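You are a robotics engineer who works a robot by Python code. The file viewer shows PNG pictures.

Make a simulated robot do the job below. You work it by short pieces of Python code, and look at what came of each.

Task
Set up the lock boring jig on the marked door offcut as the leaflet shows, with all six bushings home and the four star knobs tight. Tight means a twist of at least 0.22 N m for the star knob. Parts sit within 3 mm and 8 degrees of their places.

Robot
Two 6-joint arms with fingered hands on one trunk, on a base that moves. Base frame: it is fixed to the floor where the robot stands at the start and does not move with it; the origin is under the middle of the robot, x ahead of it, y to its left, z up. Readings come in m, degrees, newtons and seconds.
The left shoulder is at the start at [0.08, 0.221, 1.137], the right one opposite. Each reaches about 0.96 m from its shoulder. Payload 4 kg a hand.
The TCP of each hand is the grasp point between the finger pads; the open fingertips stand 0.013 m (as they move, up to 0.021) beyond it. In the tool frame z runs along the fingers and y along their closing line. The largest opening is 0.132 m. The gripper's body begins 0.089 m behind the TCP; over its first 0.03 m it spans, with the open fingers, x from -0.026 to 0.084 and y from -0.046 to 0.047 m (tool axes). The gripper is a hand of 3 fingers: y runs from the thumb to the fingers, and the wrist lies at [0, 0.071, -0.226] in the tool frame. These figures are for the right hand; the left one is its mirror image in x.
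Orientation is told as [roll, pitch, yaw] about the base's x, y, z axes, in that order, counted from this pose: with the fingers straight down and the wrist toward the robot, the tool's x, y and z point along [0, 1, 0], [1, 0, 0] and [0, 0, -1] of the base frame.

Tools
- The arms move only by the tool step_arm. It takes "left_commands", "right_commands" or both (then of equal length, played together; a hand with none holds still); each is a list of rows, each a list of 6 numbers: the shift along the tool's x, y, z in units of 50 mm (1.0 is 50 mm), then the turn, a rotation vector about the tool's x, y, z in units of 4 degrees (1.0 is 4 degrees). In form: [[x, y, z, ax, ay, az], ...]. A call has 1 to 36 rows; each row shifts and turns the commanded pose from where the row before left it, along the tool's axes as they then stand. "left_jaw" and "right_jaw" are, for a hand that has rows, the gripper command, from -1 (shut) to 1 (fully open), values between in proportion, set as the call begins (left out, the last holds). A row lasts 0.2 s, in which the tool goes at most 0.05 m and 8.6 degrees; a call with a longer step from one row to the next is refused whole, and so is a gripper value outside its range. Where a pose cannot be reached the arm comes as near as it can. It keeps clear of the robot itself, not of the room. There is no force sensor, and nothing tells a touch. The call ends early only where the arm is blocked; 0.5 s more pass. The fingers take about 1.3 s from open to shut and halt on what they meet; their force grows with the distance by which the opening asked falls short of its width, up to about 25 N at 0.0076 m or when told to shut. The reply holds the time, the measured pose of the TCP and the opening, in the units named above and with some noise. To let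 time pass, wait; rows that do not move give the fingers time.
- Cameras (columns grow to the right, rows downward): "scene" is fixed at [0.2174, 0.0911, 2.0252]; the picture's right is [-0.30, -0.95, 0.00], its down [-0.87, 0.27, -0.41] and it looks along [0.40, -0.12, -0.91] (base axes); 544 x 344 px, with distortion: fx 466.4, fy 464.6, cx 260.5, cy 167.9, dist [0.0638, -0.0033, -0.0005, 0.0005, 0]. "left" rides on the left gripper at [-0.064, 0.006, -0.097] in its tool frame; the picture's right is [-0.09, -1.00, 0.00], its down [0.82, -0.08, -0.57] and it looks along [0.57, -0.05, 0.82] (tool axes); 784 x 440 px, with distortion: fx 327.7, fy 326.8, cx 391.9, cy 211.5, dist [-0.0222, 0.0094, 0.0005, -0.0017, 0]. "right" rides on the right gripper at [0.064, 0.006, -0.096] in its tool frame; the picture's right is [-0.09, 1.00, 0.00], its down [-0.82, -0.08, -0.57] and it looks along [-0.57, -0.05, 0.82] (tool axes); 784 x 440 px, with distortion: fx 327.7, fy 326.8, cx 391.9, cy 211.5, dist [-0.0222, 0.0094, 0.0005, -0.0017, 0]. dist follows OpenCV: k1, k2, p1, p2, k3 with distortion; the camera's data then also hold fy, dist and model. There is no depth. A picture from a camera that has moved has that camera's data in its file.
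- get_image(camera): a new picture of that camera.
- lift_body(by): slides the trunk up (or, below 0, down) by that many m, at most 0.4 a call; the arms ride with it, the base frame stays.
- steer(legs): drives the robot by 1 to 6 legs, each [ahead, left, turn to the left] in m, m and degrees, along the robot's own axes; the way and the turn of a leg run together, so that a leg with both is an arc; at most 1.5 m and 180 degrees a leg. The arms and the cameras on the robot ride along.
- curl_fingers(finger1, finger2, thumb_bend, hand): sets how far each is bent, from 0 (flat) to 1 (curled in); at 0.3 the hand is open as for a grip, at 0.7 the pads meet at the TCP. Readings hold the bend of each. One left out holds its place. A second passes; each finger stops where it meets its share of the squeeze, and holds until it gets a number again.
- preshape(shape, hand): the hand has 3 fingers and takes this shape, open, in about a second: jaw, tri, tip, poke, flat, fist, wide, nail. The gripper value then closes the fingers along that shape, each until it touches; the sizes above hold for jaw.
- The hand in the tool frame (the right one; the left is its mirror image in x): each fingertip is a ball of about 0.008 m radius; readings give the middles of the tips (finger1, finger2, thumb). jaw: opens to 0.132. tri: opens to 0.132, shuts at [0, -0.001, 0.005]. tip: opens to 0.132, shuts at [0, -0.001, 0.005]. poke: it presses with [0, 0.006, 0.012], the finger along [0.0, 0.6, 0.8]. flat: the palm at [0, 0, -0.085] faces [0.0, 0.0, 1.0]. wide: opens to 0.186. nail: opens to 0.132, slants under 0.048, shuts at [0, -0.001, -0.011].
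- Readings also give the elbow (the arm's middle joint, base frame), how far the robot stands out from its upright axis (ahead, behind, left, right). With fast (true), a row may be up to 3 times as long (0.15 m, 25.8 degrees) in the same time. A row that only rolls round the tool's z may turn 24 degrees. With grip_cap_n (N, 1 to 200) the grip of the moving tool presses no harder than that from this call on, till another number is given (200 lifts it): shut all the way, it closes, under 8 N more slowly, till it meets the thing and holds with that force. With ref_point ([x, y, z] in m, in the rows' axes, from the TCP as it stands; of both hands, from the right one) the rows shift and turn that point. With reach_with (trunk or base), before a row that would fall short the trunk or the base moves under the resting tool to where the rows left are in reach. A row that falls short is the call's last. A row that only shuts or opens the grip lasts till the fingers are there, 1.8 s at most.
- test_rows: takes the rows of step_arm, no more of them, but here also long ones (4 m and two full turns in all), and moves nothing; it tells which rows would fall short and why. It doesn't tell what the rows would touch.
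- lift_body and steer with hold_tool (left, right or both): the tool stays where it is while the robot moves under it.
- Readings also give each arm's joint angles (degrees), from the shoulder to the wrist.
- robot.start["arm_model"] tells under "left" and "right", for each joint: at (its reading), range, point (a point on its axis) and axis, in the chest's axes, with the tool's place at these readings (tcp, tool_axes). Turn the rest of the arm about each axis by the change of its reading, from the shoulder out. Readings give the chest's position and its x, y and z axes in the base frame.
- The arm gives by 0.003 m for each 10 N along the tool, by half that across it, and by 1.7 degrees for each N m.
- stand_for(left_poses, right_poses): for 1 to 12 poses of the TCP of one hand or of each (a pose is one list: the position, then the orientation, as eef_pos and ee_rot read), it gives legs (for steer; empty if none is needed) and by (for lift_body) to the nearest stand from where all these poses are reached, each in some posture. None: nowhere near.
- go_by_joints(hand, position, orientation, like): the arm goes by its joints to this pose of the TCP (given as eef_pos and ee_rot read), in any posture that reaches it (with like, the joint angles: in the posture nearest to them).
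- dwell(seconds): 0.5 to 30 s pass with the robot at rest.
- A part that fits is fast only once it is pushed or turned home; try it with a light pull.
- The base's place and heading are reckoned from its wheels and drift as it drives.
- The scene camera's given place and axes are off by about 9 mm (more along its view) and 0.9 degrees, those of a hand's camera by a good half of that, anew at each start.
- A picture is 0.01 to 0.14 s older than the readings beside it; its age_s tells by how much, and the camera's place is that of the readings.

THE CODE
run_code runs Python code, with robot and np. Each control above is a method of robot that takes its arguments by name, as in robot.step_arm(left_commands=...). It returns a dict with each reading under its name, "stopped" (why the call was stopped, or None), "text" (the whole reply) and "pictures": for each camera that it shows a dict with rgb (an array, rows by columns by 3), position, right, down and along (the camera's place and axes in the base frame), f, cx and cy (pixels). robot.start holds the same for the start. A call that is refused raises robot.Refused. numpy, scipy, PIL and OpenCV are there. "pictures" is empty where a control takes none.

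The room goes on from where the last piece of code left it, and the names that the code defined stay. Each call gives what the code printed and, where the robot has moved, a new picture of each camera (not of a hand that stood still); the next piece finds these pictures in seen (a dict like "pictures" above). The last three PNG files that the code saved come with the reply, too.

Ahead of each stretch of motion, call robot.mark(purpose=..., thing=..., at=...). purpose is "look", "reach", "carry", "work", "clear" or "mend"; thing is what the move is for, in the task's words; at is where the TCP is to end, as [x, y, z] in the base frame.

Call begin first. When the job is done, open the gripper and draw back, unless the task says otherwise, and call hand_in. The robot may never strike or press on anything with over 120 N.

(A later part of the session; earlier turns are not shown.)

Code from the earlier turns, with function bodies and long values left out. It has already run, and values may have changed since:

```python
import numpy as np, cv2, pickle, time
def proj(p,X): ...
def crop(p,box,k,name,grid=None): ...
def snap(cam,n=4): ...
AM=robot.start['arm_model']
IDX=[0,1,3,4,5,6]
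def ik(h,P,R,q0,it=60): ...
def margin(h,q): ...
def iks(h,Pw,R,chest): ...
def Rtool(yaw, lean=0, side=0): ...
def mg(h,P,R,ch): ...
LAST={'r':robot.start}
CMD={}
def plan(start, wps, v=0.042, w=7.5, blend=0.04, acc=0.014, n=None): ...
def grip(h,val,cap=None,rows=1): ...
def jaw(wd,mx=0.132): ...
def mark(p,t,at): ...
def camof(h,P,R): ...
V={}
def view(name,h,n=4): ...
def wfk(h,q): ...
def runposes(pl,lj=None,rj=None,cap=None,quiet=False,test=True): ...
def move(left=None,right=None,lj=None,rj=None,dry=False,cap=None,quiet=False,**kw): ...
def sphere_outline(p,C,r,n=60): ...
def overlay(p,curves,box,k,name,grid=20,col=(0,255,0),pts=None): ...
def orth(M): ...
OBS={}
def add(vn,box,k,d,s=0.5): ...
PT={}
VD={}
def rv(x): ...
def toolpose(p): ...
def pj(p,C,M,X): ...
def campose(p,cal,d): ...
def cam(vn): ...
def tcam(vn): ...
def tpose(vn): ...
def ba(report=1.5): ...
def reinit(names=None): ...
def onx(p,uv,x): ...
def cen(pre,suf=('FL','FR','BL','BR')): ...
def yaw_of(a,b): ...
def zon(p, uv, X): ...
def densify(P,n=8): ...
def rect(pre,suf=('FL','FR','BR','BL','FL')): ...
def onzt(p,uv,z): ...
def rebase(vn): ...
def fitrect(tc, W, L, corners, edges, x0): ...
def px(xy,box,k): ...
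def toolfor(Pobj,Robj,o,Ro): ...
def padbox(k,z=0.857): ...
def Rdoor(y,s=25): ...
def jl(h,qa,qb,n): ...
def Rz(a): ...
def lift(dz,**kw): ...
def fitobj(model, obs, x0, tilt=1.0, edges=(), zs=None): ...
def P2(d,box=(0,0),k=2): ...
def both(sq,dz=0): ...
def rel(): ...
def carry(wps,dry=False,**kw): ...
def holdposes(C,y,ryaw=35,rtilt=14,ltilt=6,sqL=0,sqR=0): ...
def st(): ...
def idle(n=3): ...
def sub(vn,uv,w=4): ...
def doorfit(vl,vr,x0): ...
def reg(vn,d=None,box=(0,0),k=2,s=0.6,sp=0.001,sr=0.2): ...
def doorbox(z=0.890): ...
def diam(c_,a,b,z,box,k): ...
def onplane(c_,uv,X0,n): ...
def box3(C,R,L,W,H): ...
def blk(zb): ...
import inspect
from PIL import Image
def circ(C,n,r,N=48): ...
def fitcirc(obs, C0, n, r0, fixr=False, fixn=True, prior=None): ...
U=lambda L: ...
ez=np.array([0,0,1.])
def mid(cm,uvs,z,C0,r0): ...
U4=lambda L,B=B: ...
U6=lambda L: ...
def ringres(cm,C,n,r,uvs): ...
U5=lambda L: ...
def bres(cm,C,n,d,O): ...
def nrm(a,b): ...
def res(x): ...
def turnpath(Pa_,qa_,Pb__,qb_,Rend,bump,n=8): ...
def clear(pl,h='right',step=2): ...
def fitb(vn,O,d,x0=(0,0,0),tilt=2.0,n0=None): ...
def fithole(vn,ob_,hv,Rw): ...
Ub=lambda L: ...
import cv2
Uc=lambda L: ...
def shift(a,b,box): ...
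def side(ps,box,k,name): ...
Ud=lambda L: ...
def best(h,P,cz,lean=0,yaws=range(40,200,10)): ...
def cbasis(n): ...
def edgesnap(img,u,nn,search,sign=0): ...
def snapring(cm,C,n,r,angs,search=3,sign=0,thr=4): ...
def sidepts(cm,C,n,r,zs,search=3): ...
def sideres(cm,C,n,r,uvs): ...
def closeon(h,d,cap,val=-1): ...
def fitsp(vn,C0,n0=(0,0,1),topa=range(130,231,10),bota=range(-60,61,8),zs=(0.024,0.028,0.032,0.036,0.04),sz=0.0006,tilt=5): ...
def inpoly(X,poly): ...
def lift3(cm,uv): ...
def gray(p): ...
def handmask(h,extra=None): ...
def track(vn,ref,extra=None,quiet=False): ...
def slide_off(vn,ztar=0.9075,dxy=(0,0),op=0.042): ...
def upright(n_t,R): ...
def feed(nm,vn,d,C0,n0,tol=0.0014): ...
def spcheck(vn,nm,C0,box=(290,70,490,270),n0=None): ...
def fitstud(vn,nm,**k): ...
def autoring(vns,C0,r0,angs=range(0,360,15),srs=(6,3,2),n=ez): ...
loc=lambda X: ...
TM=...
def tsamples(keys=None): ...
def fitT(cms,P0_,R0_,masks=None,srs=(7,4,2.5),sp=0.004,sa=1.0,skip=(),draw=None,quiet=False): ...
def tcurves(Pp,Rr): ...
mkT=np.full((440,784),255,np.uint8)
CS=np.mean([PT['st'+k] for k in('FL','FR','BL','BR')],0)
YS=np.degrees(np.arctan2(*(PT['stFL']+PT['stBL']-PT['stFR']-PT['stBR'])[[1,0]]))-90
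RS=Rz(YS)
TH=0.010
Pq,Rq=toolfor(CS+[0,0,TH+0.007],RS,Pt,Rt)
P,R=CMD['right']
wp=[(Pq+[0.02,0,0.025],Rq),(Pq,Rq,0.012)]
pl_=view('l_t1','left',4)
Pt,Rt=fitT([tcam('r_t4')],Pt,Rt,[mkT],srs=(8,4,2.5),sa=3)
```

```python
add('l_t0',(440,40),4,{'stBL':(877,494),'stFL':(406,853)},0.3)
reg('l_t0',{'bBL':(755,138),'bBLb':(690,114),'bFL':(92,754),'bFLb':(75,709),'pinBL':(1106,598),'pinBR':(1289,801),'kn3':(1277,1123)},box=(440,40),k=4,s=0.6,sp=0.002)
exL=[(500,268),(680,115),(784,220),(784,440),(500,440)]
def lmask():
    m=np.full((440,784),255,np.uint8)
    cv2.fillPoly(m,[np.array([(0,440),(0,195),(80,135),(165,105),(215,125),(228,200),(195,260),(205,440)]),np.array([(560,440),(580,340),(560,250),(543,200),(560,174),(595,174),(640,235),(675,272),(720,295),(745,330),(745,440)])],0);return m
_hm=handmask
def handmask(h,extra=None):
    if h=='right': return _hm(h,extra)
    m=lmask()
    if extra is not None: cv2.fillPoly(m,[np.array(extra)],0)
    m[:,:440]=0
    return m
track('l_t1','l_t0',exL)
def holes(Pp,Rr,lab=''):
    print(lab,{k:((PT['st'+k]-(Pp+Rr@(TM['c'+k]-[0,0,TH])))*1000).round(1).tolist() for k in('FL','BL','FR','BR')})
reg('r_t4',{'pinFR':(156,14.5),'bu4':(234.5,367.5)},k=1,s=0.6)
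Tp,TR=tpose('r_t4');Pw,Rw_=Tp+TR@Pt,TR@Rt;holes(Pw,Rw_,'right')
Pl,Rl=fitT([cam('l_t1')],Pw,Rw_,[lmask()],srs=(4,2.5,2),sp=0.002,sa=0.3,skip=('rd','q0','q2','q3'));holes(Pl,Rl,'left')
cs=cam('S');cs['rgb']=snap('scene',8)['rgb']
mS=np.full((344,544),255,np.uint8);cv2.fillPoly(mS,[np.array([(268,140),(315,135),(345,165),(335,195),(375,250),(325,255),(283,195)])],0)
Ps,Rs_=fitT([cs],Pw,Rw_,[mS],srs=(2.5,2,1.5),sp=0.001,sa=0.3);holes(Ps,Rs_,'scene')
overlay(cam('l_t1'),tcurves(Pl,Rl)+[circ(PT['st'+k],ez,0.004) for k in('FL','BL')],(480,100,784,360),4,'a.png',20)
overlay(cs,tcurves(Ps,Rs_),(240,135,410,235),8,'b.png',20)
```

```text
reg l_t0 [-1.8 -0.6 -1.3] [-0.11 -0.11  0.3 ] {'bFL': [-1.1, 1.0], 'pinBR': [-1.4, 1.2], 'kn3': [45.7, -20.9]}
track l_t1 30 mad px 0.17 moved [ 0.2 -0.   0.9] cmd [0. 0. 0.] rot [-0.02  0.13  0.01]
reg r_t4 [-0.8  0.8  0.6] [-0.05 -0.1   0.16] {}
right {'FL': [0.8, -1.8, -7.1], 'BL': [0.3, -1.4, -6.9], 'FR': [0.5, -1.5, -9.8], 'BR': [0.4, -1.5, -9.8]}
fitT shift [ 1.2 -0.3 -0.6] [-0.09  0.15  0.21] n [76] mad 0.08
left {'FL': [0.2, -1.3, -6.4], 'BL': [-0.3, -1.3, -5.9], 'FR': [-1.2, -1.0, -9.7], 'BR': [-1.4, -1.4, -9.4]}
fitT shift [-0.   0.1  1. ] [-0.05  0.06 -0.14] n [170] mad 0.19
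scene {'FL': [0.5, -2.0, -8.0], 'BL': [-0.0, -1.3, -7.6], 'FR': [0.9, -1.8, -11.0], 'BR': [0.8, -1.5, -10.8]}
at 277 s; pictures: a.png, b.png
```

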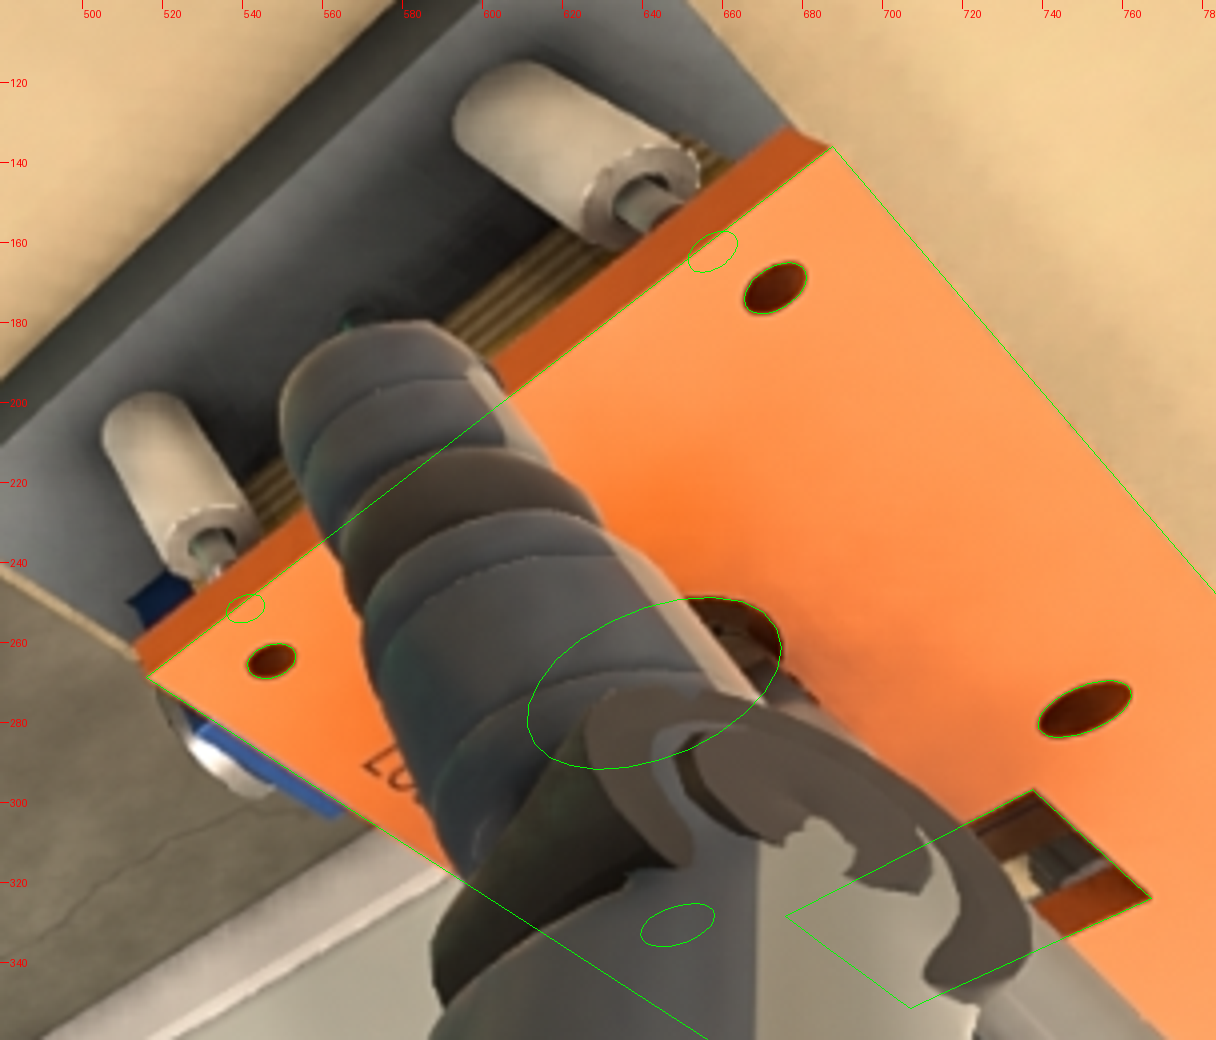

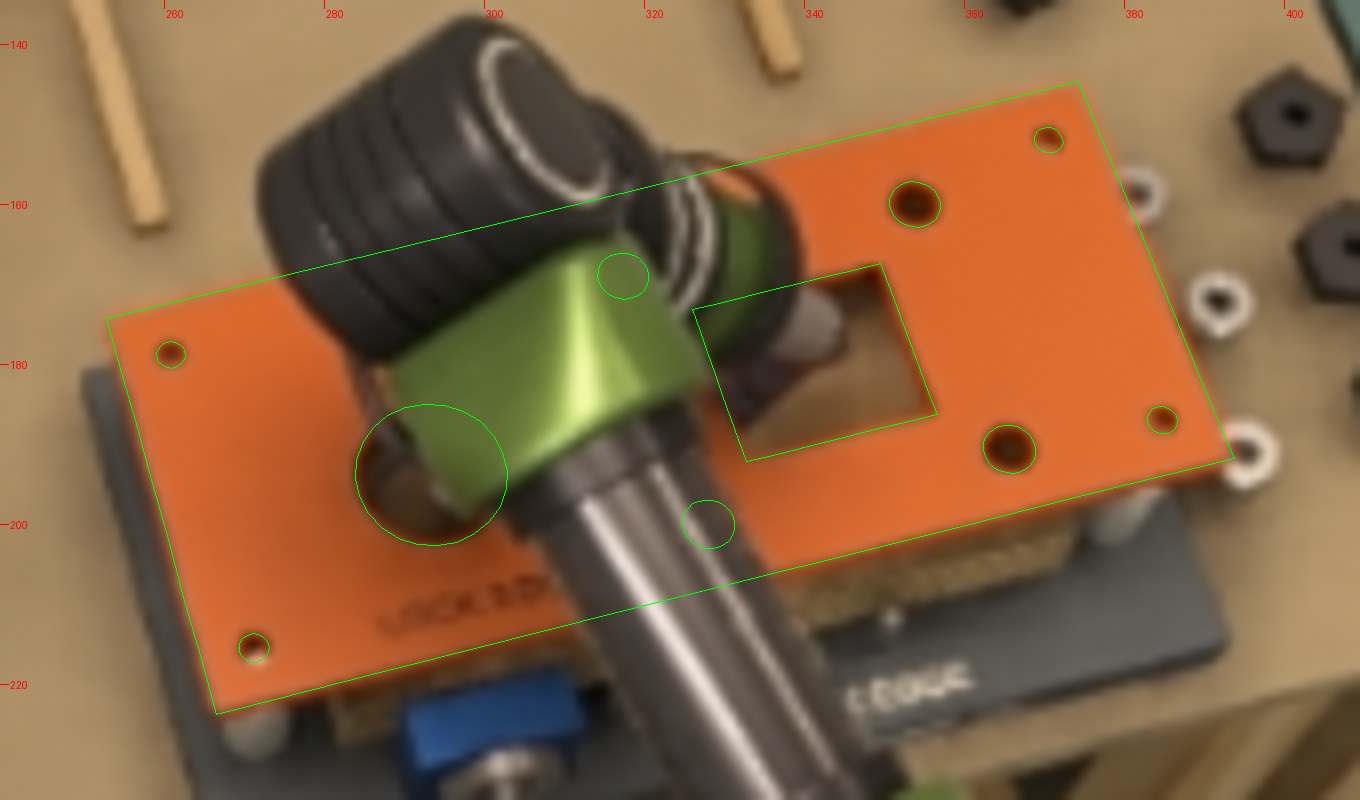

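```python
OBS[('l_t0','kn2')]=OBS.pop(('l_t0','kn3'));reg('l_t0',sp=0.002)
def tmeas(tag,draw=True):
    global Pt,Rt
    Pt,Rt=fitT([tcam('r_'+tag)],Pt,Rt,[mkT],srs=(6,3,2.5),sa=3,quiet=True)
    track('l_'+tag,'l_t0',exL,quiet=True)
    Tp,TR=tpose('r_'+tag);Pw,Rw_=Tp+TR@Pt,TR@Rt;holes(Pw,Rw_,'right');print('   in hand',Rt[:,2].round(4),Rt[:,1].round(4),((Pt+Rt@(TM['rd']+[0,-0.059,0]))*1000).round(1))
    Pl,Rl=fitT([cam('l_'+tag)],Pw,Rw_,[lmask()],srs=(4,2.5,2),sp=0.002,sa=0.3,skip=('rd','q0','q2','q3'),quiet=True);holes(Pl,Rl,'left ')
    cs=cam('S');cs['rgb']=snap('scene',8)['rgb']
    Ps,Rs_=fitT([cs],Pw,Rw_,[mS],srs=(2.5,2,1.5),sp=0.001,sa=0.3,quiet=True);holes(Ps,Rs_,'scene')
    Pj,Rj=fitT([cam('l_'+tag),cs],Pl,Rl,[lmask(),mS],srs=(2,1.5),sp=0.002,sa=0.5,skip=('rd','q0','q2','q3'),quiet=True);holes(Pj,Rj,'joint')
    if draw:
        overlay(cam('l_'+tag),tcurves(Pj,Rj)+[circ(PT['st'+k],ez,0.004) for k in('FL','BL')],(480,100,784,360),4,'a.png',20);crop(cs,(240,135,410,235),8,'b.png',20)
    return Pj,Rj
V['l_t4']=V['l_t1'];Pj,Rj=tmeas('t4',False)
# check scene calibration on the stud tips in the start picture
overlay(cam('S'),[circ(PT['st'+k],ez,0.004) for k in('FL','BL','FR','BR')]+[circ(PT['st'+k]*[1,1,0]+[0,0,.8447],ez,0.004) for k in('FL','BL','FR','BR')],(245,145,400,235),9,'b.png',20)
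```

```text
reg l_t0 [-0.6 -0.5 -1. ] [-0.08  0.   -0.  ] {'bFL': [-0.7, 1.1]}
right {'FL': [0.8, -1.8, -7.1], 'BL': [0.3, -1.4, -6.9], 'FR': [0.5, -1.5, -9.8], 'BR': [0.4, -1.5, -9.8]}
   in hand [-0.0334  0.0015 -0.9994] [0.0068 1.     0.0013] [-0.6  1.9 -1.6]
left  {'FL': [0.1, -1.7, -6.6], 'BL': [-0.4, -1.2, -5.9], 'FR': [0.1, -1.5, -9.8], 'BR': [-0.0, -1.3, -9.3]}
scene {'FL': [0.5, -2.0, -8.0], 'BL': [-0.0, -1.3, -7.6], 'FR': [0.9, -1.8, -11.0], 'BR': [0.8, -1.5, -10.8]}
joint {'FL': [0.0, -1.6, -6.6], 'BL': [-0.5, -1.0, -5.8], 'FR': [0.3, -1.5, -9.9], 'BR': [0.2, -1.2, -9.3]}
at 277 s; pictures: b.png
```

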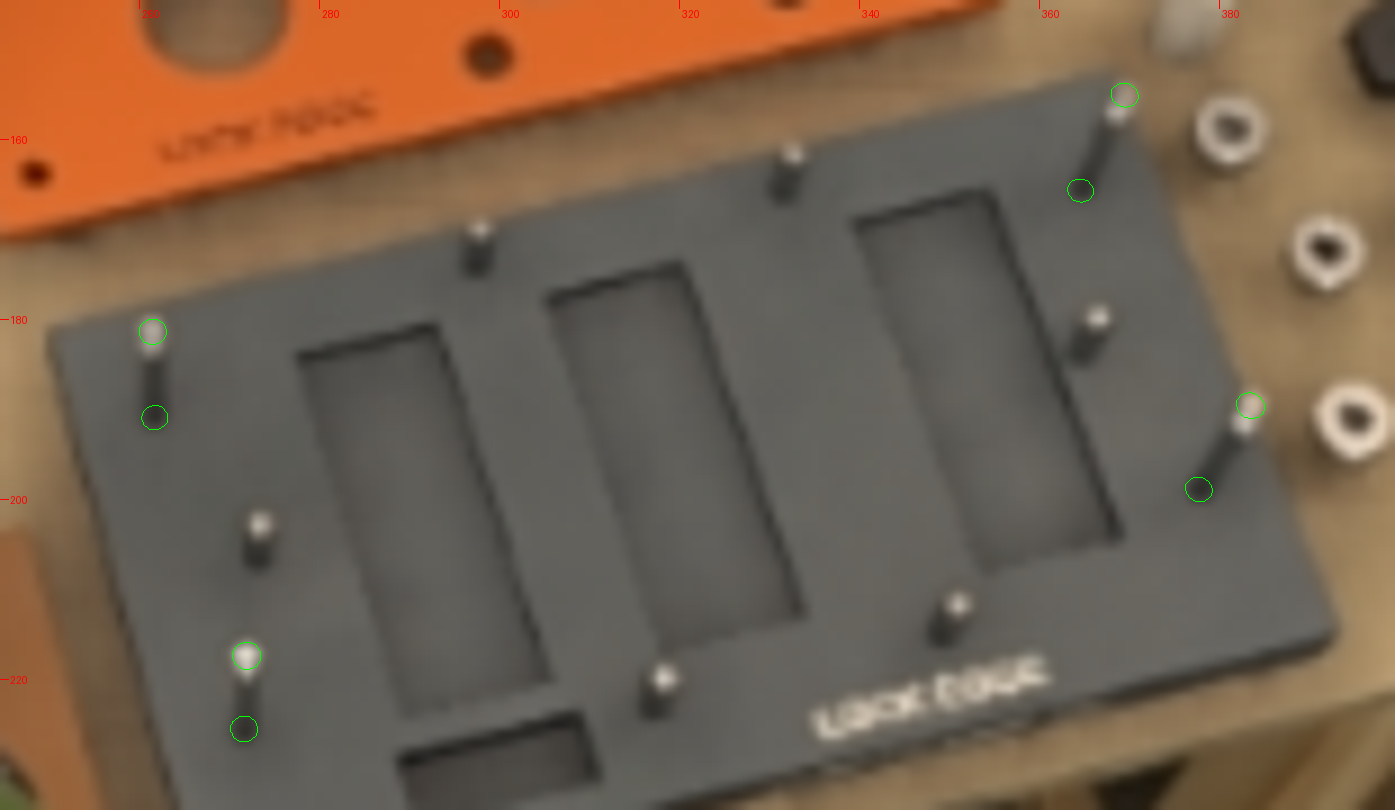

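```python
P,R=CMD['right']
runposes({'right':[(P+np.array(x)/1000,R) for x in[(0.1,-1.3,-1.5),(0.1,-1.3,-3.2),(0.1,-1.3,-4.0)]]},quiet=True)
view('r_t5','right',2);view('l_t5','left',3);VD['r_t5']=VD['r_t4'].copy()
Pj,Rj=tmeas('t5',False)
```

```text
right {'FL': [-0.1, 0.4, -2.3], 'BL': [-0.6, 0.8, -1.9], 'FR': [-0.5, 0.6, -4.9], 'BR': [-0.7, 0.6, -4.7]}
   in hand [-0.0345  0.0012 -0.9994] [0.0066 1.     0.0009] [-0.6  1.9 -1.7]
left  {'FL': [-0.6, 0.5, -1.7], 'BL': [-1.1, 1.1, -0.9], 'FR': [-0.4, 0.7, -4.7], 'BR': [-0.5, 0.9, -4.2]}
scene {'FL': [-0.3, 0.2, -3.0], 'BL': [-0.8, 0.9, -2.6], 'FR': [0.3, 0.4, -5.8], 'BR': [0.1, 0.7, -5.5]}
joint {'FL': [-0.6, 0.5, -1.7], 'BL': [-1.1, 1.2, -0.8], 'FR': [-0.2, 0.7, -4.9], 'BR': [-0.4, 1.0, -4.3]}
at 278 s; pictures: scene, right
```

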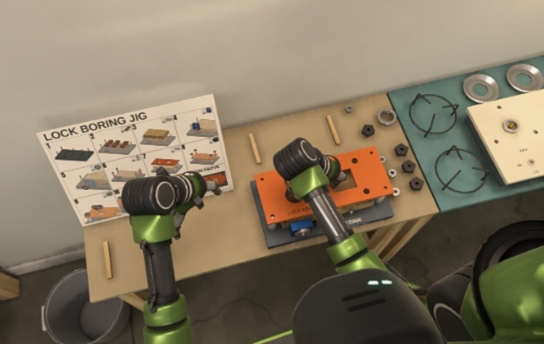

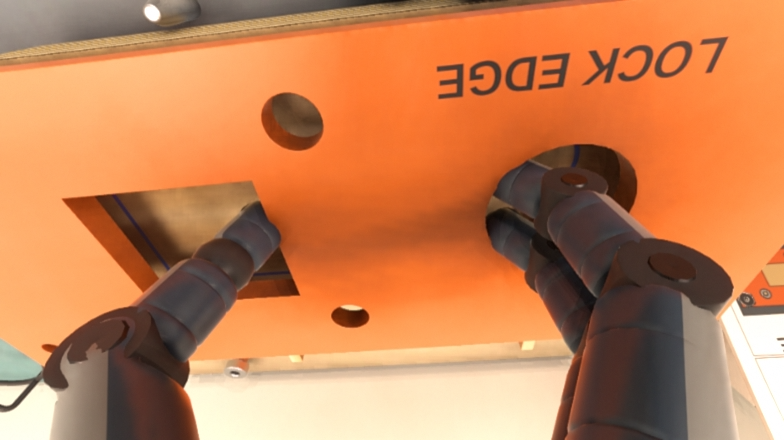

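```python
P,R=CMD['right']
runposes({'right':[(P+np.array(x)/1000,R) for x in[(-0.55,0.8,-0.2),(-0.55,0.8,-1.2),(-0.55,0.8,-2.6),(-0.55,0.8,-4.0)]]},quiet=True)
view('r_t6','right',2);view('l_t6','left',3);VD['r_t6']=VD['r_t4'].copy()
Pj,Rj=tmeas('t6',False)
```

```text
right {'FL': [0.1, -1.8, 2.1], 'BL': [-0.4, -1.5, 2.5], 'FR': [-0.5, -1.5, -0.3], 'BR': [-0.6, -1.6, -0.0]}
   in hand [-0.0354  0.0008 -0.9994] [0.0069 1.     0.0006] [-0.6  1.9 -1.7]
left  {'FL': [-0.5, -0.9, 1.2], 'BL': [-0.9, -0.2, 2.4], 'FR': [-0.1, -0.7, -1.6], 'BR': [-0.3, -0.4, -0.7]}
scene {'FL': [0.5, -0.9, -0.6], 'BL': [0.0, -0.2, -0.2], 'FR': [1.2, -0.8, -3.1], 'BR': [1.1, -0.4, -2.8]}
joint {'FL': [-0.5, -0.5, 1.5], 'BL': [-1.0, 0.2, 2.8], 'FR': [0.2, -0.4, -1.8], 'BR': [0.1, 0.0, -0.6]}
at 280 s; pictures: scene, right
```

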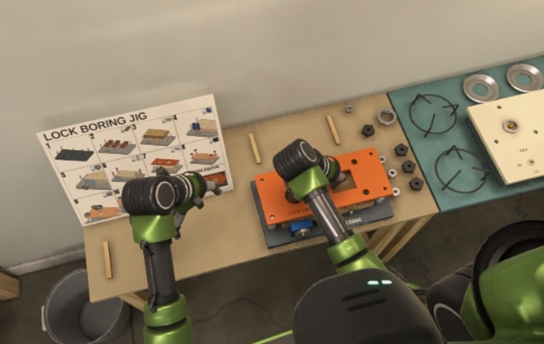

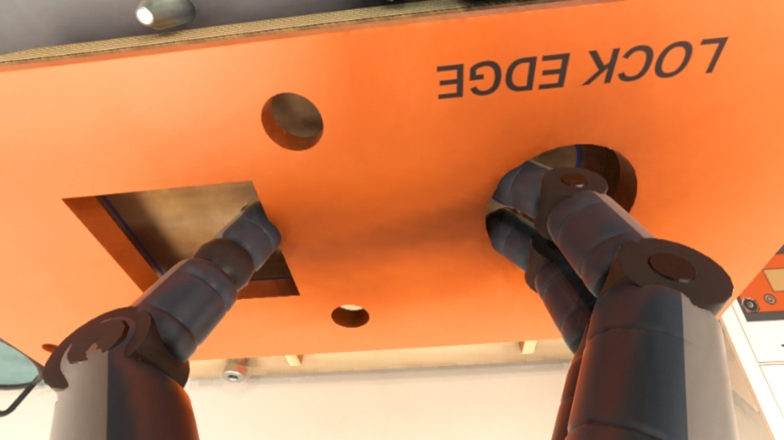

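```python
P,R=CMD['right']
runposes({'right':[(P+np.array(x)/1000,R) for x in[(0,-0.1,-1),(0,-0.2,-2.4),(0,-0.2,-3.8),(0,-0.2,-5.0)]]},quiet=True)
view('r_t7','right',2);view('l_t7','left',3);VD['r_t7']=VD['r_t4'].copy()
Pj,Rj=tmeas('t7',True)
```

```text
right {'FL': [0.6, -1.2, 6.2], 'BL': [0.1, -0.8, 6.7], 'FR': [0.3, -0.9, 4.0], 'BR': [0.1, -0.9, 4.2]}
   in hand [-0.0355  0.001  -0.9994] [0.0066 1.     0.0008] [-0.6  1.9 -1.7]
left  {'FL': [0.7, -0.2, 7.1], 'BL': [0.2, 0.3, 7.8], 'FR': [0.8, 0.0, 4.4], 'BR': [0.6, 0.2, 4.9]}
scene {'FL': [1.3, -0.9, 4.2], 'BL': [0.8, -0.3, 4.7], 'FR': [1.6, -0.7, 1.6], 'BR': [1.5, -0.5, 1.9]}
joint {'FL': [0.6, -0.1, 7.2], 'BL': [0.1, 0.5, 8.0], 'FR': [0.8, 0.1, 4.3], 'BR': [0.6, 0.3, 4.9]}
at 281 s; pictures: scene, right, a.png, b.png
```

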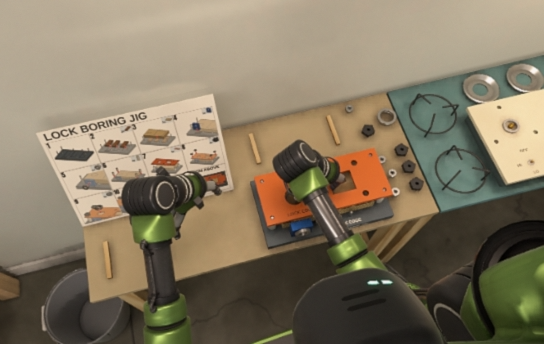

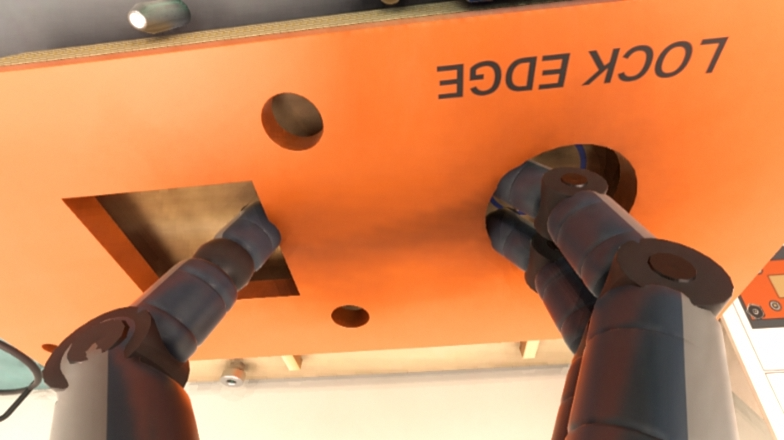

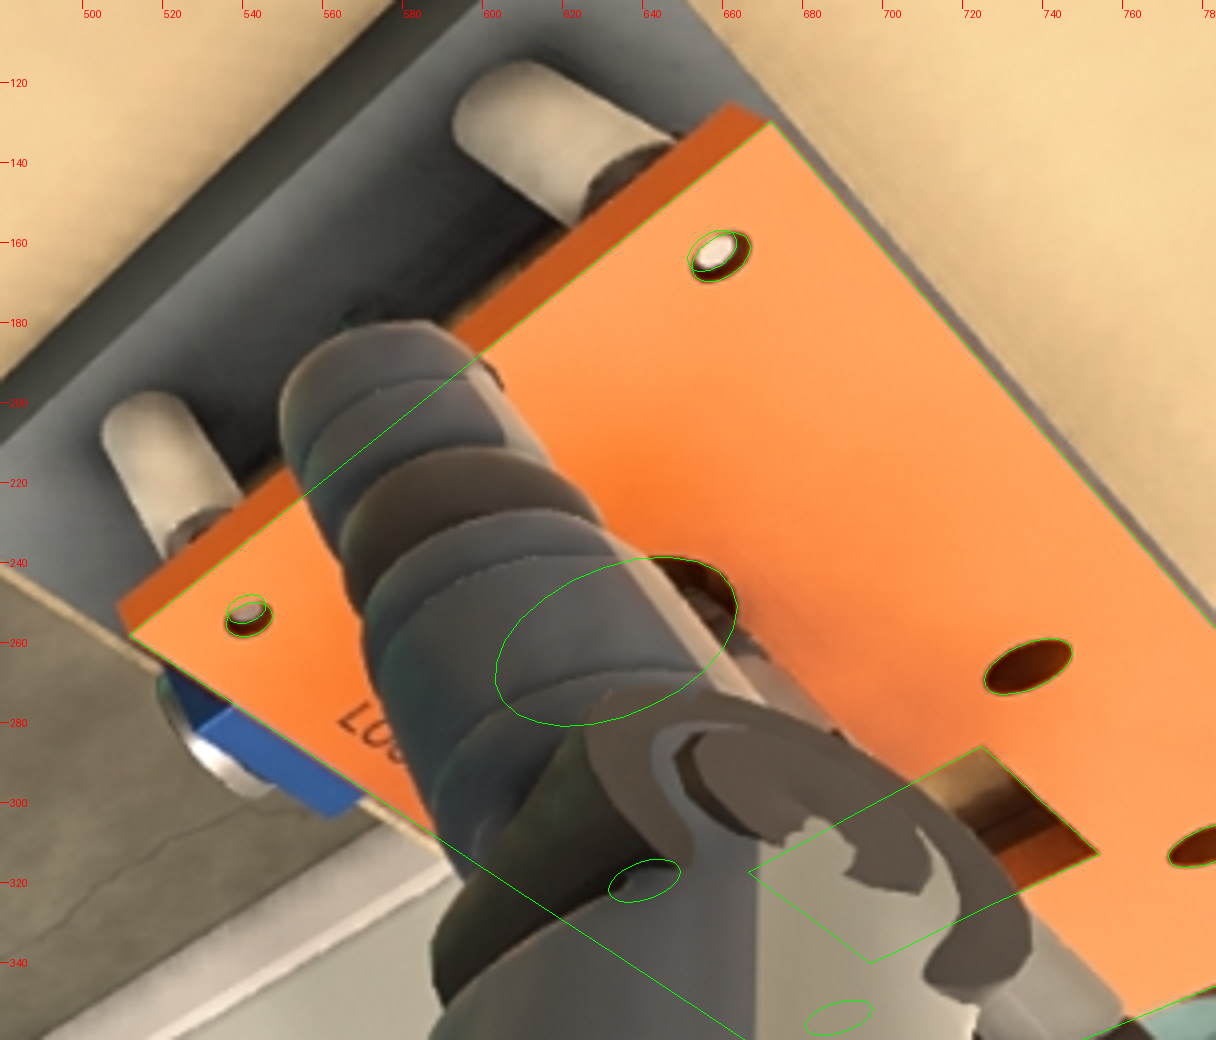

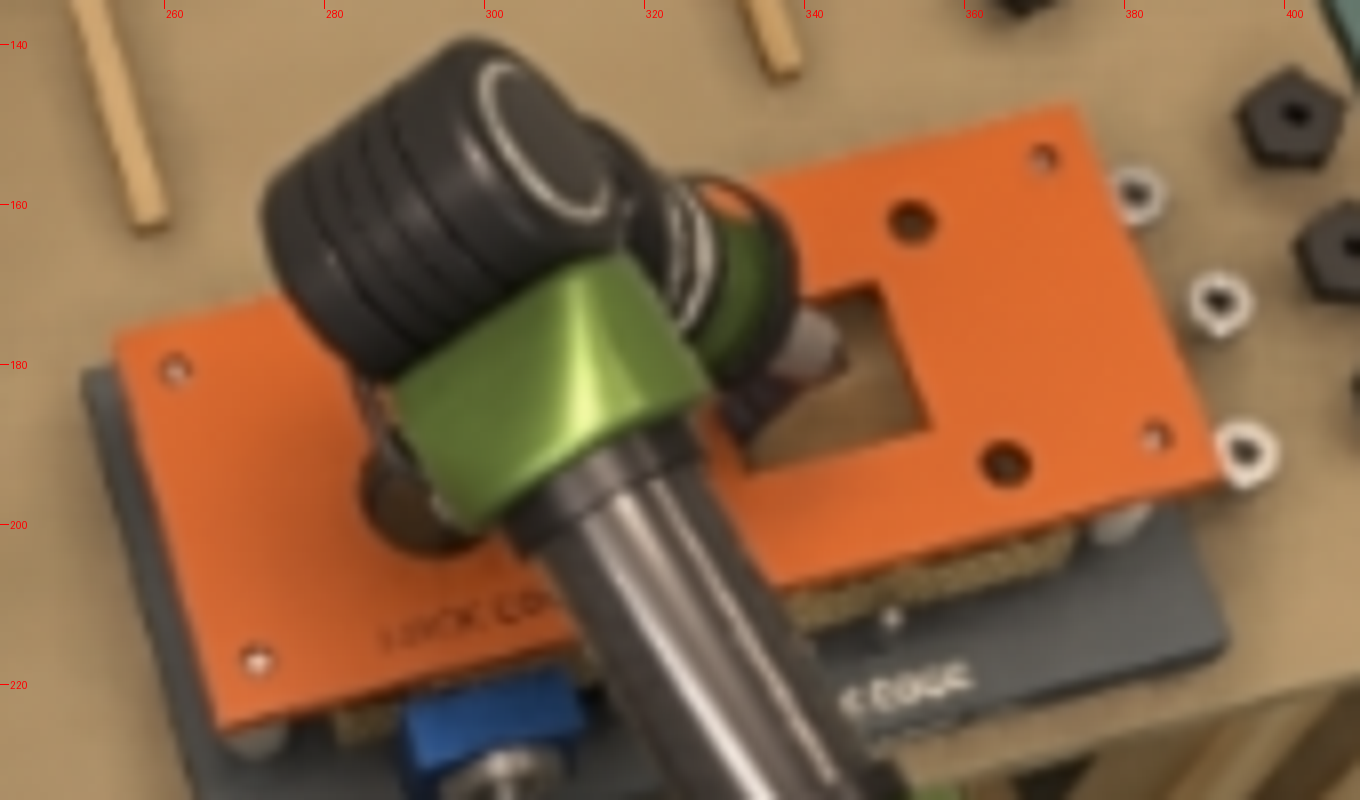

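```python
P,R=CMD['right'];R1=rv(np.radians([0.5,-0.3,0]))@R
move(right=[(P+[0.0005,0,-0.0108],R1,0.004)])
mark('clear','template',CMD['right'][0])
grip('right',jaw(0.096),200)
view('r_t8','right',3);view('l_t8','left',3)
track('l_t8','l_t0',exL)
P9,R9=fitT([cam('l_t8')],CS*[1,1,0]+[0,0,0.9008],RS,[lmask()],srs=(4,2.5,2),sp=0.002,sa=0.3,skip=('rd','q0','q2','q3'));holes(P9,R9)
overlay(cam('l_t8'),tcurves(P9,R9)+[circ(PT['st'+k],ez,0.004) for k in('FL','BL')],(480,100,784,360),4,'a.png',20)
```

```text
right t 281.4 P [ 0.6009 -0.176   0.9058] rpy [-1.6, -0.2, 86.1] w 0.0696 err mm [-0.2  1.   1.5] deg [-0.3  0.3 -0.1] q [-10.8, 3.8, 0.0, 93.9, 139.9, 104.0, 97.4] chest [0.1207, 0.0384, 1.4949]
grip right 0.0942 [0.41, 0.41, 0.42] [[0.0115, 0.0559, 0.0051], [-0.012, 0.0561, 0.005], [0.0003, -0.0569, 0.0035]]
track l_t8 23 mad px 0.13 moved [-0.1  0.1  1. ] cmd [0. 0. 0.] rot [ 0.01  0.07 -0.03]
fitT shift [-0.3 -0.7  0.4] [-0.19  0.38  0.14] n [100] mad 0.15
 {'FL': [1.0, 0.6, 22.0], 'BL': [0.4, 0.8, 22.6], 'FR': [0.1, 0.9, 21.0], 'BR': [-0.1, 0.7, 21.4]}
at 283 s; pictures: scene, right, a.png
```

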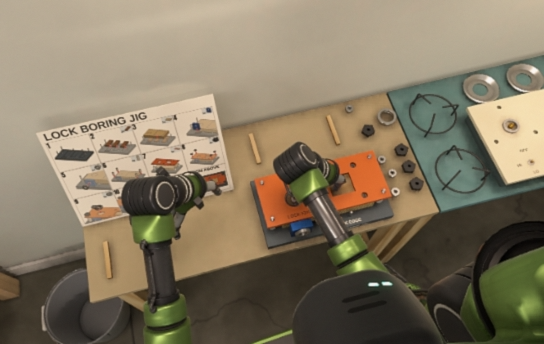

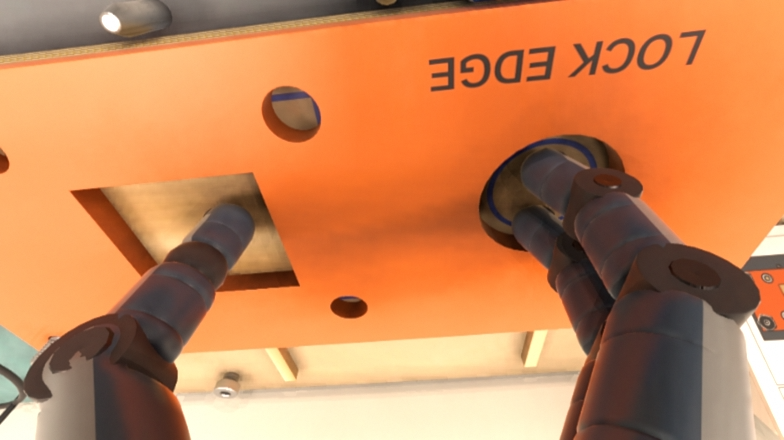

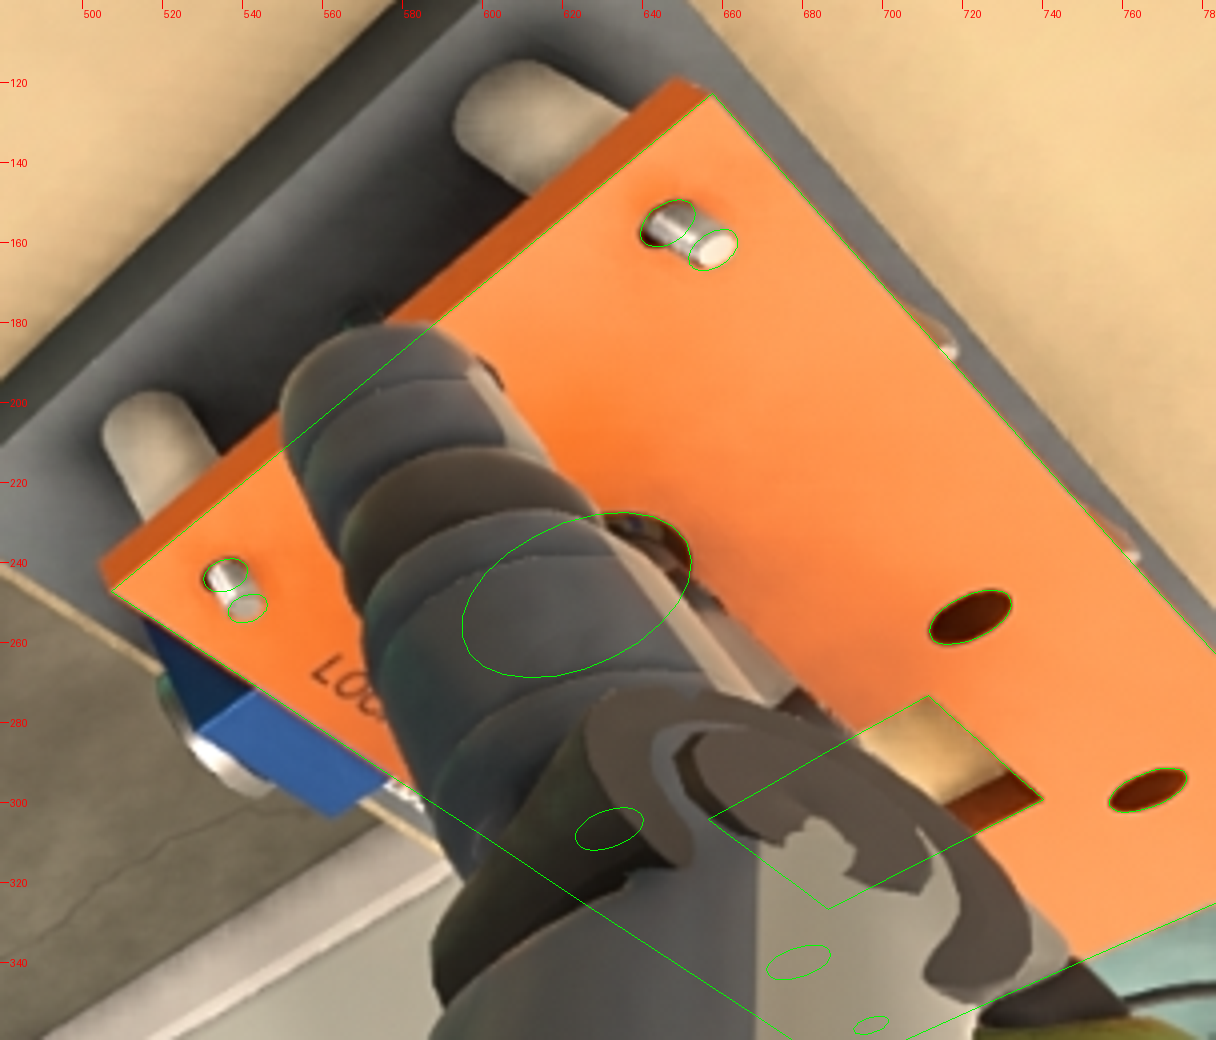

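```python
am=AM['right'];print({k:(np.round(v,3).tolist() if not isinstance(v,str) else v) for k,v in am.items()})
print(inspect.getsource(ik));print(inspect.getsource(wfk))
```

```text
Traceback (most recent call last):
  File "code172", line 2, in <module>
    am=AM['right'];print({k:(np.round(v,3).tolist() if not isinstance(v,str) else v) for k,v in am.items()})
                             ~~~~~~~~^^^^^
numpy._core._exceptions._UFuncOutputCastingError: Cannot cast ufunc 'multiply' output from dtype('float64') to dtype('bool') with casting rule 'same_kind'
at 283 s; pictures: none, as the robot has not moved
```

```python
am=AM['right'];print(am)
TA=np.array(am['tool_axes']);tc_=np.array(am['tcp'])
for j in(4,5,6):
    print(j,'axis in tool',(TA@np.array(am['axis'][j])).round(3),'point',(TA@(np.array(am['point'][j])-tc_)).round(3))
```

```text
{'at': [6.75, 80.4, 0.0, 132.45, 4.54, 107.41, -3.83], 'range': [[-107.0, 107.0], [-66.0, 124.0], [0.0, 0.0], [2.0, 147.0], [-164.0, 164.0], [-115.0, 115.0], [-172.0, 172.0]], 'point': [[0.0764, -0.222, 0.1038], [0.0767, -0.2219, 0.0002], [0.1869, -0.2349, -0.0183], [0.4503, -0.2661, -0.0239], [0.4227, -0.263, 0.0885], [0.2968, -0.2483, 0.2836], [0.2521, -0.2483, 0.2297]], 'axis': [[0.0029, 0.0009, -1.0], [-0.1176, -0.9931, -0.0013], [0.0, 0.0, 0.0], [-0.1176, -0.9931, -0.0013], [-0.541, 0.063, 0.8387], [-0.0513, -0.9978, 0.0419], [-0.6391, 0.0005, -0.7691]], 'slides': [False, False, False, False, False, False, False], 'tcp': [0.2272, -0.2481, 0.0576], 'tool_axes': [[-0.0002, 1.0, 0.0008], [1.0, 0.0002, 0.0048], [0.0048, 0.0008, -1.0]]}
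4 axis in tool [ 0.064 -0.537 -0.841] point [-0.015  0.196 -0.03 ]
5 axis in tool [-0.998 -0.051 -0.043] point [-0.     0.071 -0.226]
6 axis in tool [ 0.    -0.643  0.766] point [-0.     0.026 -0.172]
at 283 s; pictures: none, as the robot has not moved
```

```python
def yrange(h,P,cz,y0=120,tilt=0,lim=3):
    c=np.array([0.1207,0.0384,cz]);Rf=lambda yw:Rtool(yw)@rv(np.radians([tilt,0,0]))
    qs=iks(h,np.array(P),Rf(y0),c)
    if not qs: return None
    q0=qs[0 if h=='right' else -1]
    if margin(h,q0)<lim: return None
    out=[]
    for sg in(-1,1):
        q=q0.copy();yw=y0
        while abs(yw-y0)<300:
            q2,ok=ik(h,np.array(P)-c,Rf(yw+sg*3),q)
            if not ok or margin(h,q2)<lim or np.abs(q2-q).max()>15: break
            q=q2;yw+=sg*3
        out.append((yw,q[IDX].round().astype(int).tolist()))
    return out
for cz in(1.495,1.54,1.58):
    for k in('FR','BR','FL','BL'):
        P_=PT['st'+k]+[0,0,0.012]
        print(cz,k,'R',yrange('right',P_,cz,100 if k[1]=='R' else 135),'L',yrange('left',P_,cz,100) if k[1]=='L' else '')
    print('picks',[mg('right',PT[k]+[0,0,0.0],Rtool(105),[0.1207,0.0384,cz])[0] for k in('kn1','kn2','kn3','kn4','big','bu1','bu3')])
```

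```text
1.495 FR R [(55, [15, 4, 97, 140, 111, 99]), (130, [19, -9, 110, 159, 67, 33])] L 
1.495 BR R [(49, [13, 21, 74, 142, 112, 109]), (136, [16, 6, 94, 161, 65, 30])] L 
1.495 FL R [(99, [-30, 5, 95, 140, 112, 100]), (177, [-26, -8, 109, 160, 67, 31])] L [(31, [-32, 20, 76, 38, -112, 72]), (130, [-37, 4, 97, 9, -62, 166])]
1.495 BL R [(84, [-23, 22, 72, 143, 112, 110]), (171, [-20, 7, 93, 160, 65, 32])] L [(-17, [-31, 54, 16, 10, -108, 14]), (136, [-32, 18, 78, 10, -57, 165])]
picks [[14, 44], [17, 49], [19, 54], [26, 31], [], [18, 50], [20, 51]]
1.54 FR R [(46, [15, 5, 88, 143, 111, 111]), (133, [20, -9, 103, 160, 59, 32])] L 
1.54 BR R [(34, [14, 25, 61, 149, 112, 127]), (136, [16, 6, 87, 159, 58, 33])] L 
1.54 FL R [(90, [-30, 7, 86, 143, 111, 112]), (177, [-26, -8, 102, 159, 60, 34])] L [(16, [-33, 23, 63, 32, -112, 54]), (133, [-38, 4, 89, 7, -54, 169])]
1.54 BL R [(69, [-22, 26, 58, 150, 111, 129]), (174, [-19, 7, 86, 161, 57, 31])] L [(25, [-27, 48, 19, 31, -94, 47]), (139, [-32, 18, 70, 8, -49, 168])]
picks [[17, 49], [20, 55], [24, 43], [], [], [20, 57], [23, 54]]
1.58 FR R [(31, [17, 8, 77, 149, 112, 127]), (136, [20, -9, 96, 161, 52, 31])] L 
1.58 BR R [(13, [16, 31, 43, 161, 110, 150]), (139, [17, 6, 79, 160, 50, 32])] L 
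1.58 FL R [(75, [-28, 10, 75, 150, 112, 129]), (180, [-25, -7, 95, 160, 52, 33])] L [(-11, [-36, 30, 45, 17, -112, 26]), (133, [-38, 5, 82, 8, -47, 168])]
1.58 BL R [(51, [-20, 33, 40, 160, 108, 149]), (174, [-19, 8, 78, 159, 50, 34])] L [(49, [-26, 46, 15, 40, -77, 60]), (139, [-32, 20, 61, 9, -42, 167])]
picks [[21, 55], [25, 46], [17, 17], [], [], [24, 63], [29, 39]]
at 283 s; pictures: none, as the robot has not moved
```

```python
def rectify(cm,C,half=0.03,N=300,z=None):
    g=np.linspace(-half,half,N);X=np.stack([C[0]-g[:,None]+0*g[None,:],C[1]-g[None,:]+0*g[:,None],np.full((N,N),C[2] if z is None else z)],-1).reshape(-1,3)
    u=np.asarray(proj(cm,X),np.float32).reshape(N,N,2);return cv2.remap(np.asarray(cm['rgb'],np.uint8),u[...,0],u[...,1],cv2.INTER_CUBIC)
def gam(a,g=0.55): return (255*(a/255.)**g).astype(np.uint8)
ims=[gam(rectify(cam(v),PT[k],N=400)) for v,k in[('r_s1h','kn1'),('r_s2h','kn2'),('r_s2h','kn3'),('r_s3','kn4')]]
Image.fromarray(np.hstack(ims)).save('a.png')
p=dict(V['r_s1']);p['rgb']=gam(p['rgb']);crop(p,(285,205,385,405),5,'b.png',10)
p=dict(V['r_ev']);p['rgb']=gam(p['rgb'],0.7);crop(p,(600,80,784,220),6,'c.png',10)
```

```text
at 283 s; pictures: a.png, b.png, c.png
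```

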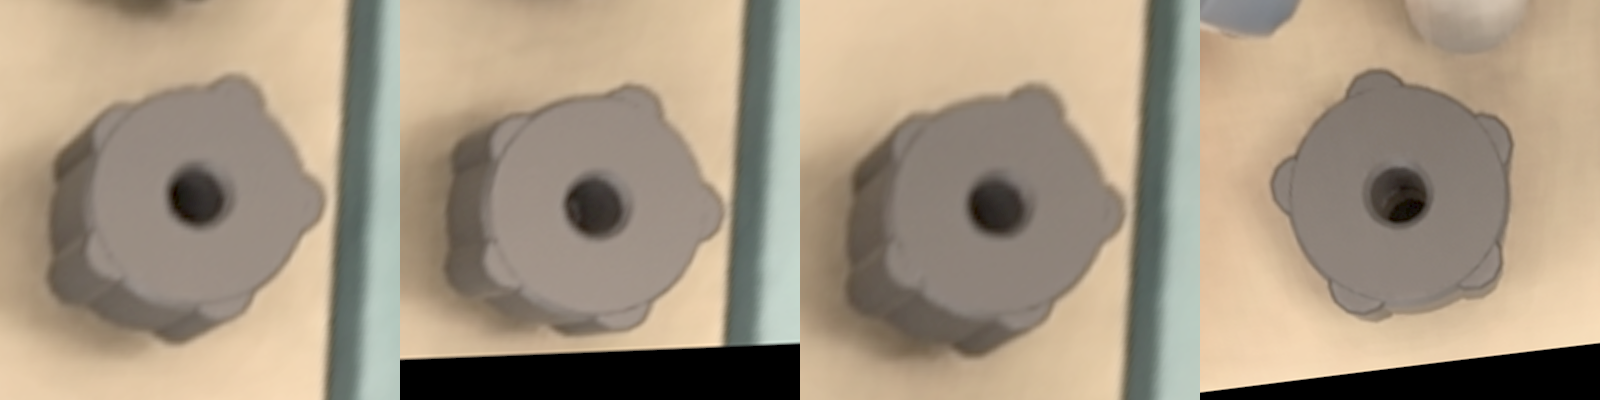

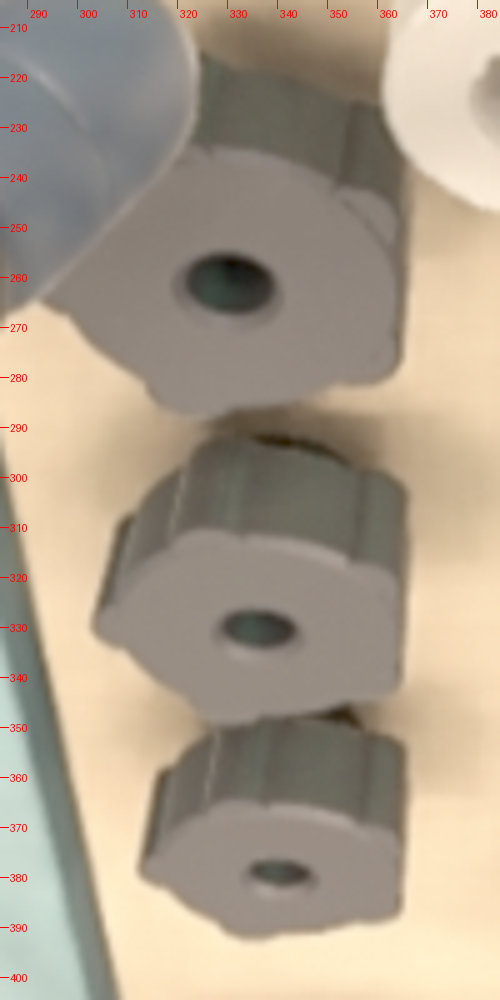

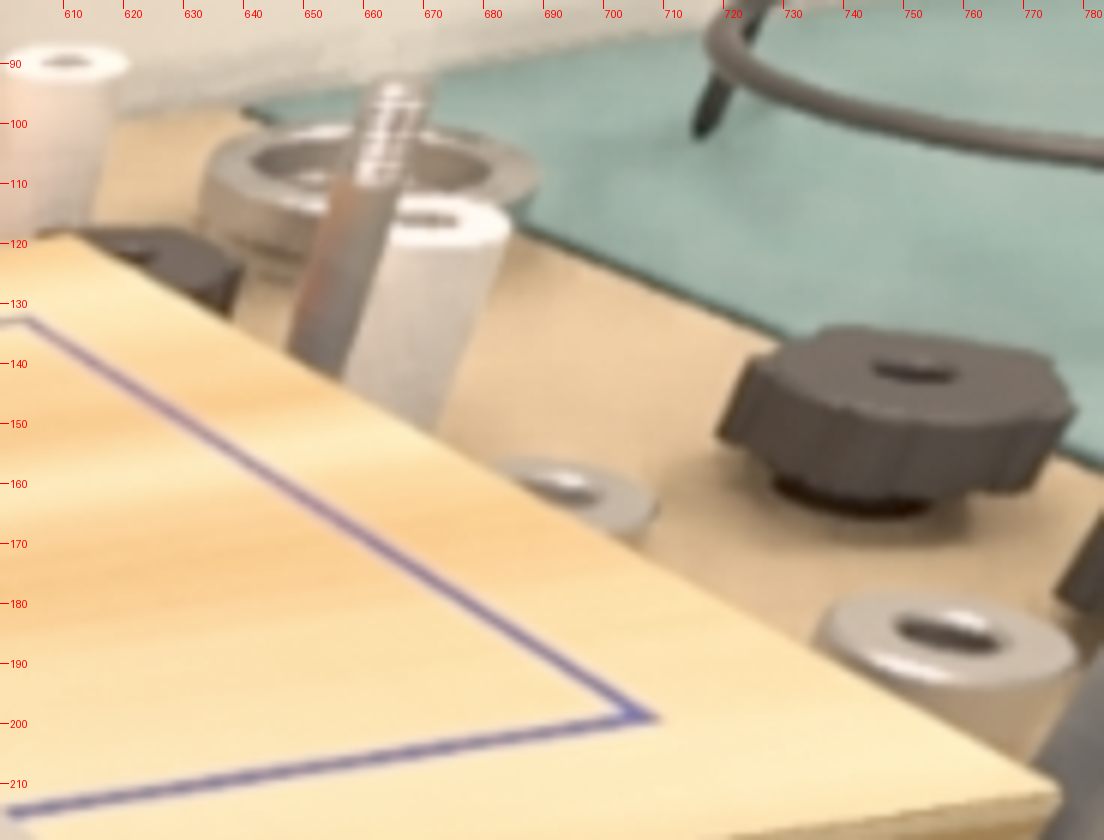

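```python
Tp,TR=tpose('r_t8');Pt8,Rt8=fitT([tcam('r_t8')],TR.T@(P9-Tp),TR.T@R9,[mkT],quiet=True);print('template from right cam',Tp+TR@Pt8,(TR@Rt8)[:,2])
P,R=CMD['right']
Rg=Rtool(52);Pg=PT['kn1']-0.002*Rg[:,1]+[0,0,-0.001]
wp=[(P+[0,0,0.045],R),(Pg+[0.005,0.03,0.10],Rtool(58)),(Pg+[0,0,0.05],Rg),(Pg+[0,0,0.018],Rg,0.015)]
move(right=wp,blend=0.025,dry=True)
mark('reach','star knob',Pg)
pl=plan(CMD['right'],wp,blend=0.025)
runposes({'right':pl[:3]},quiet=True) if False else None
move(right=[wp[0]],quiet=True) if False else None
print([np.round(a,3).tolist() for a,b in pl[:4]])
```

```text
template from right cam [ 0.6107 -0.1971  0.902 ] [-0.0003  0.0008  1.    ]
right rows 13 margin,step,q (np.float64(6.4), np.float64(6.9), array([ 29.2,  13.7,   0. ,  73.4, 140.4,  93.5,  98.6]))
every row is in reach
right fingertips at the last pose, as now bent (base frame): [[0.584, -0.413, 0.856], [0.603, -0.428, 0.856], [0.523, -0.51, 0.858]]
[[0.601, -0.177, 0.914], [0.601, -0.178, 0.936], [0.597, -0.205, 0.948], [0.592, -0.244, 0.947]]
at 283 s; pictures: scene
```

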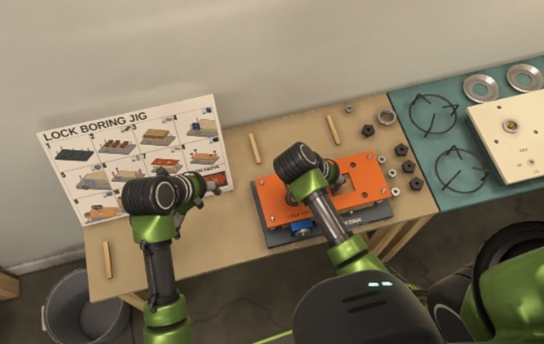

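```python
move(right=[(P+[0,0,0.026],R)],quiet=True)
wp=[(P+[0,-0.02,0.045],R)]+wp[1:]
move(right=wp,blend=0.025,rj=jaw(0.05))
p=view('r_k1','right',3)
q=dict(p);q['rgb']=gam(p['rgb'],0.7);crop(q,(290,90,490,290),5,'a.png',10)
```

```text
right t 286.8 P [ 0.5581 -0.4652  0.8629] rpy [-0.1, 0.5, 51.6] w 0.0501 err mm [-1.7  0.3  3.8] deg [-0.5  0.2 -0.4] q [29.3, 13.3, 0.0, 74.8, 140.0, 94.2, 98.3] chest [0.1215, 0.0385, 1.4955]
at 287 s; pictures: scene, right, a.png
```

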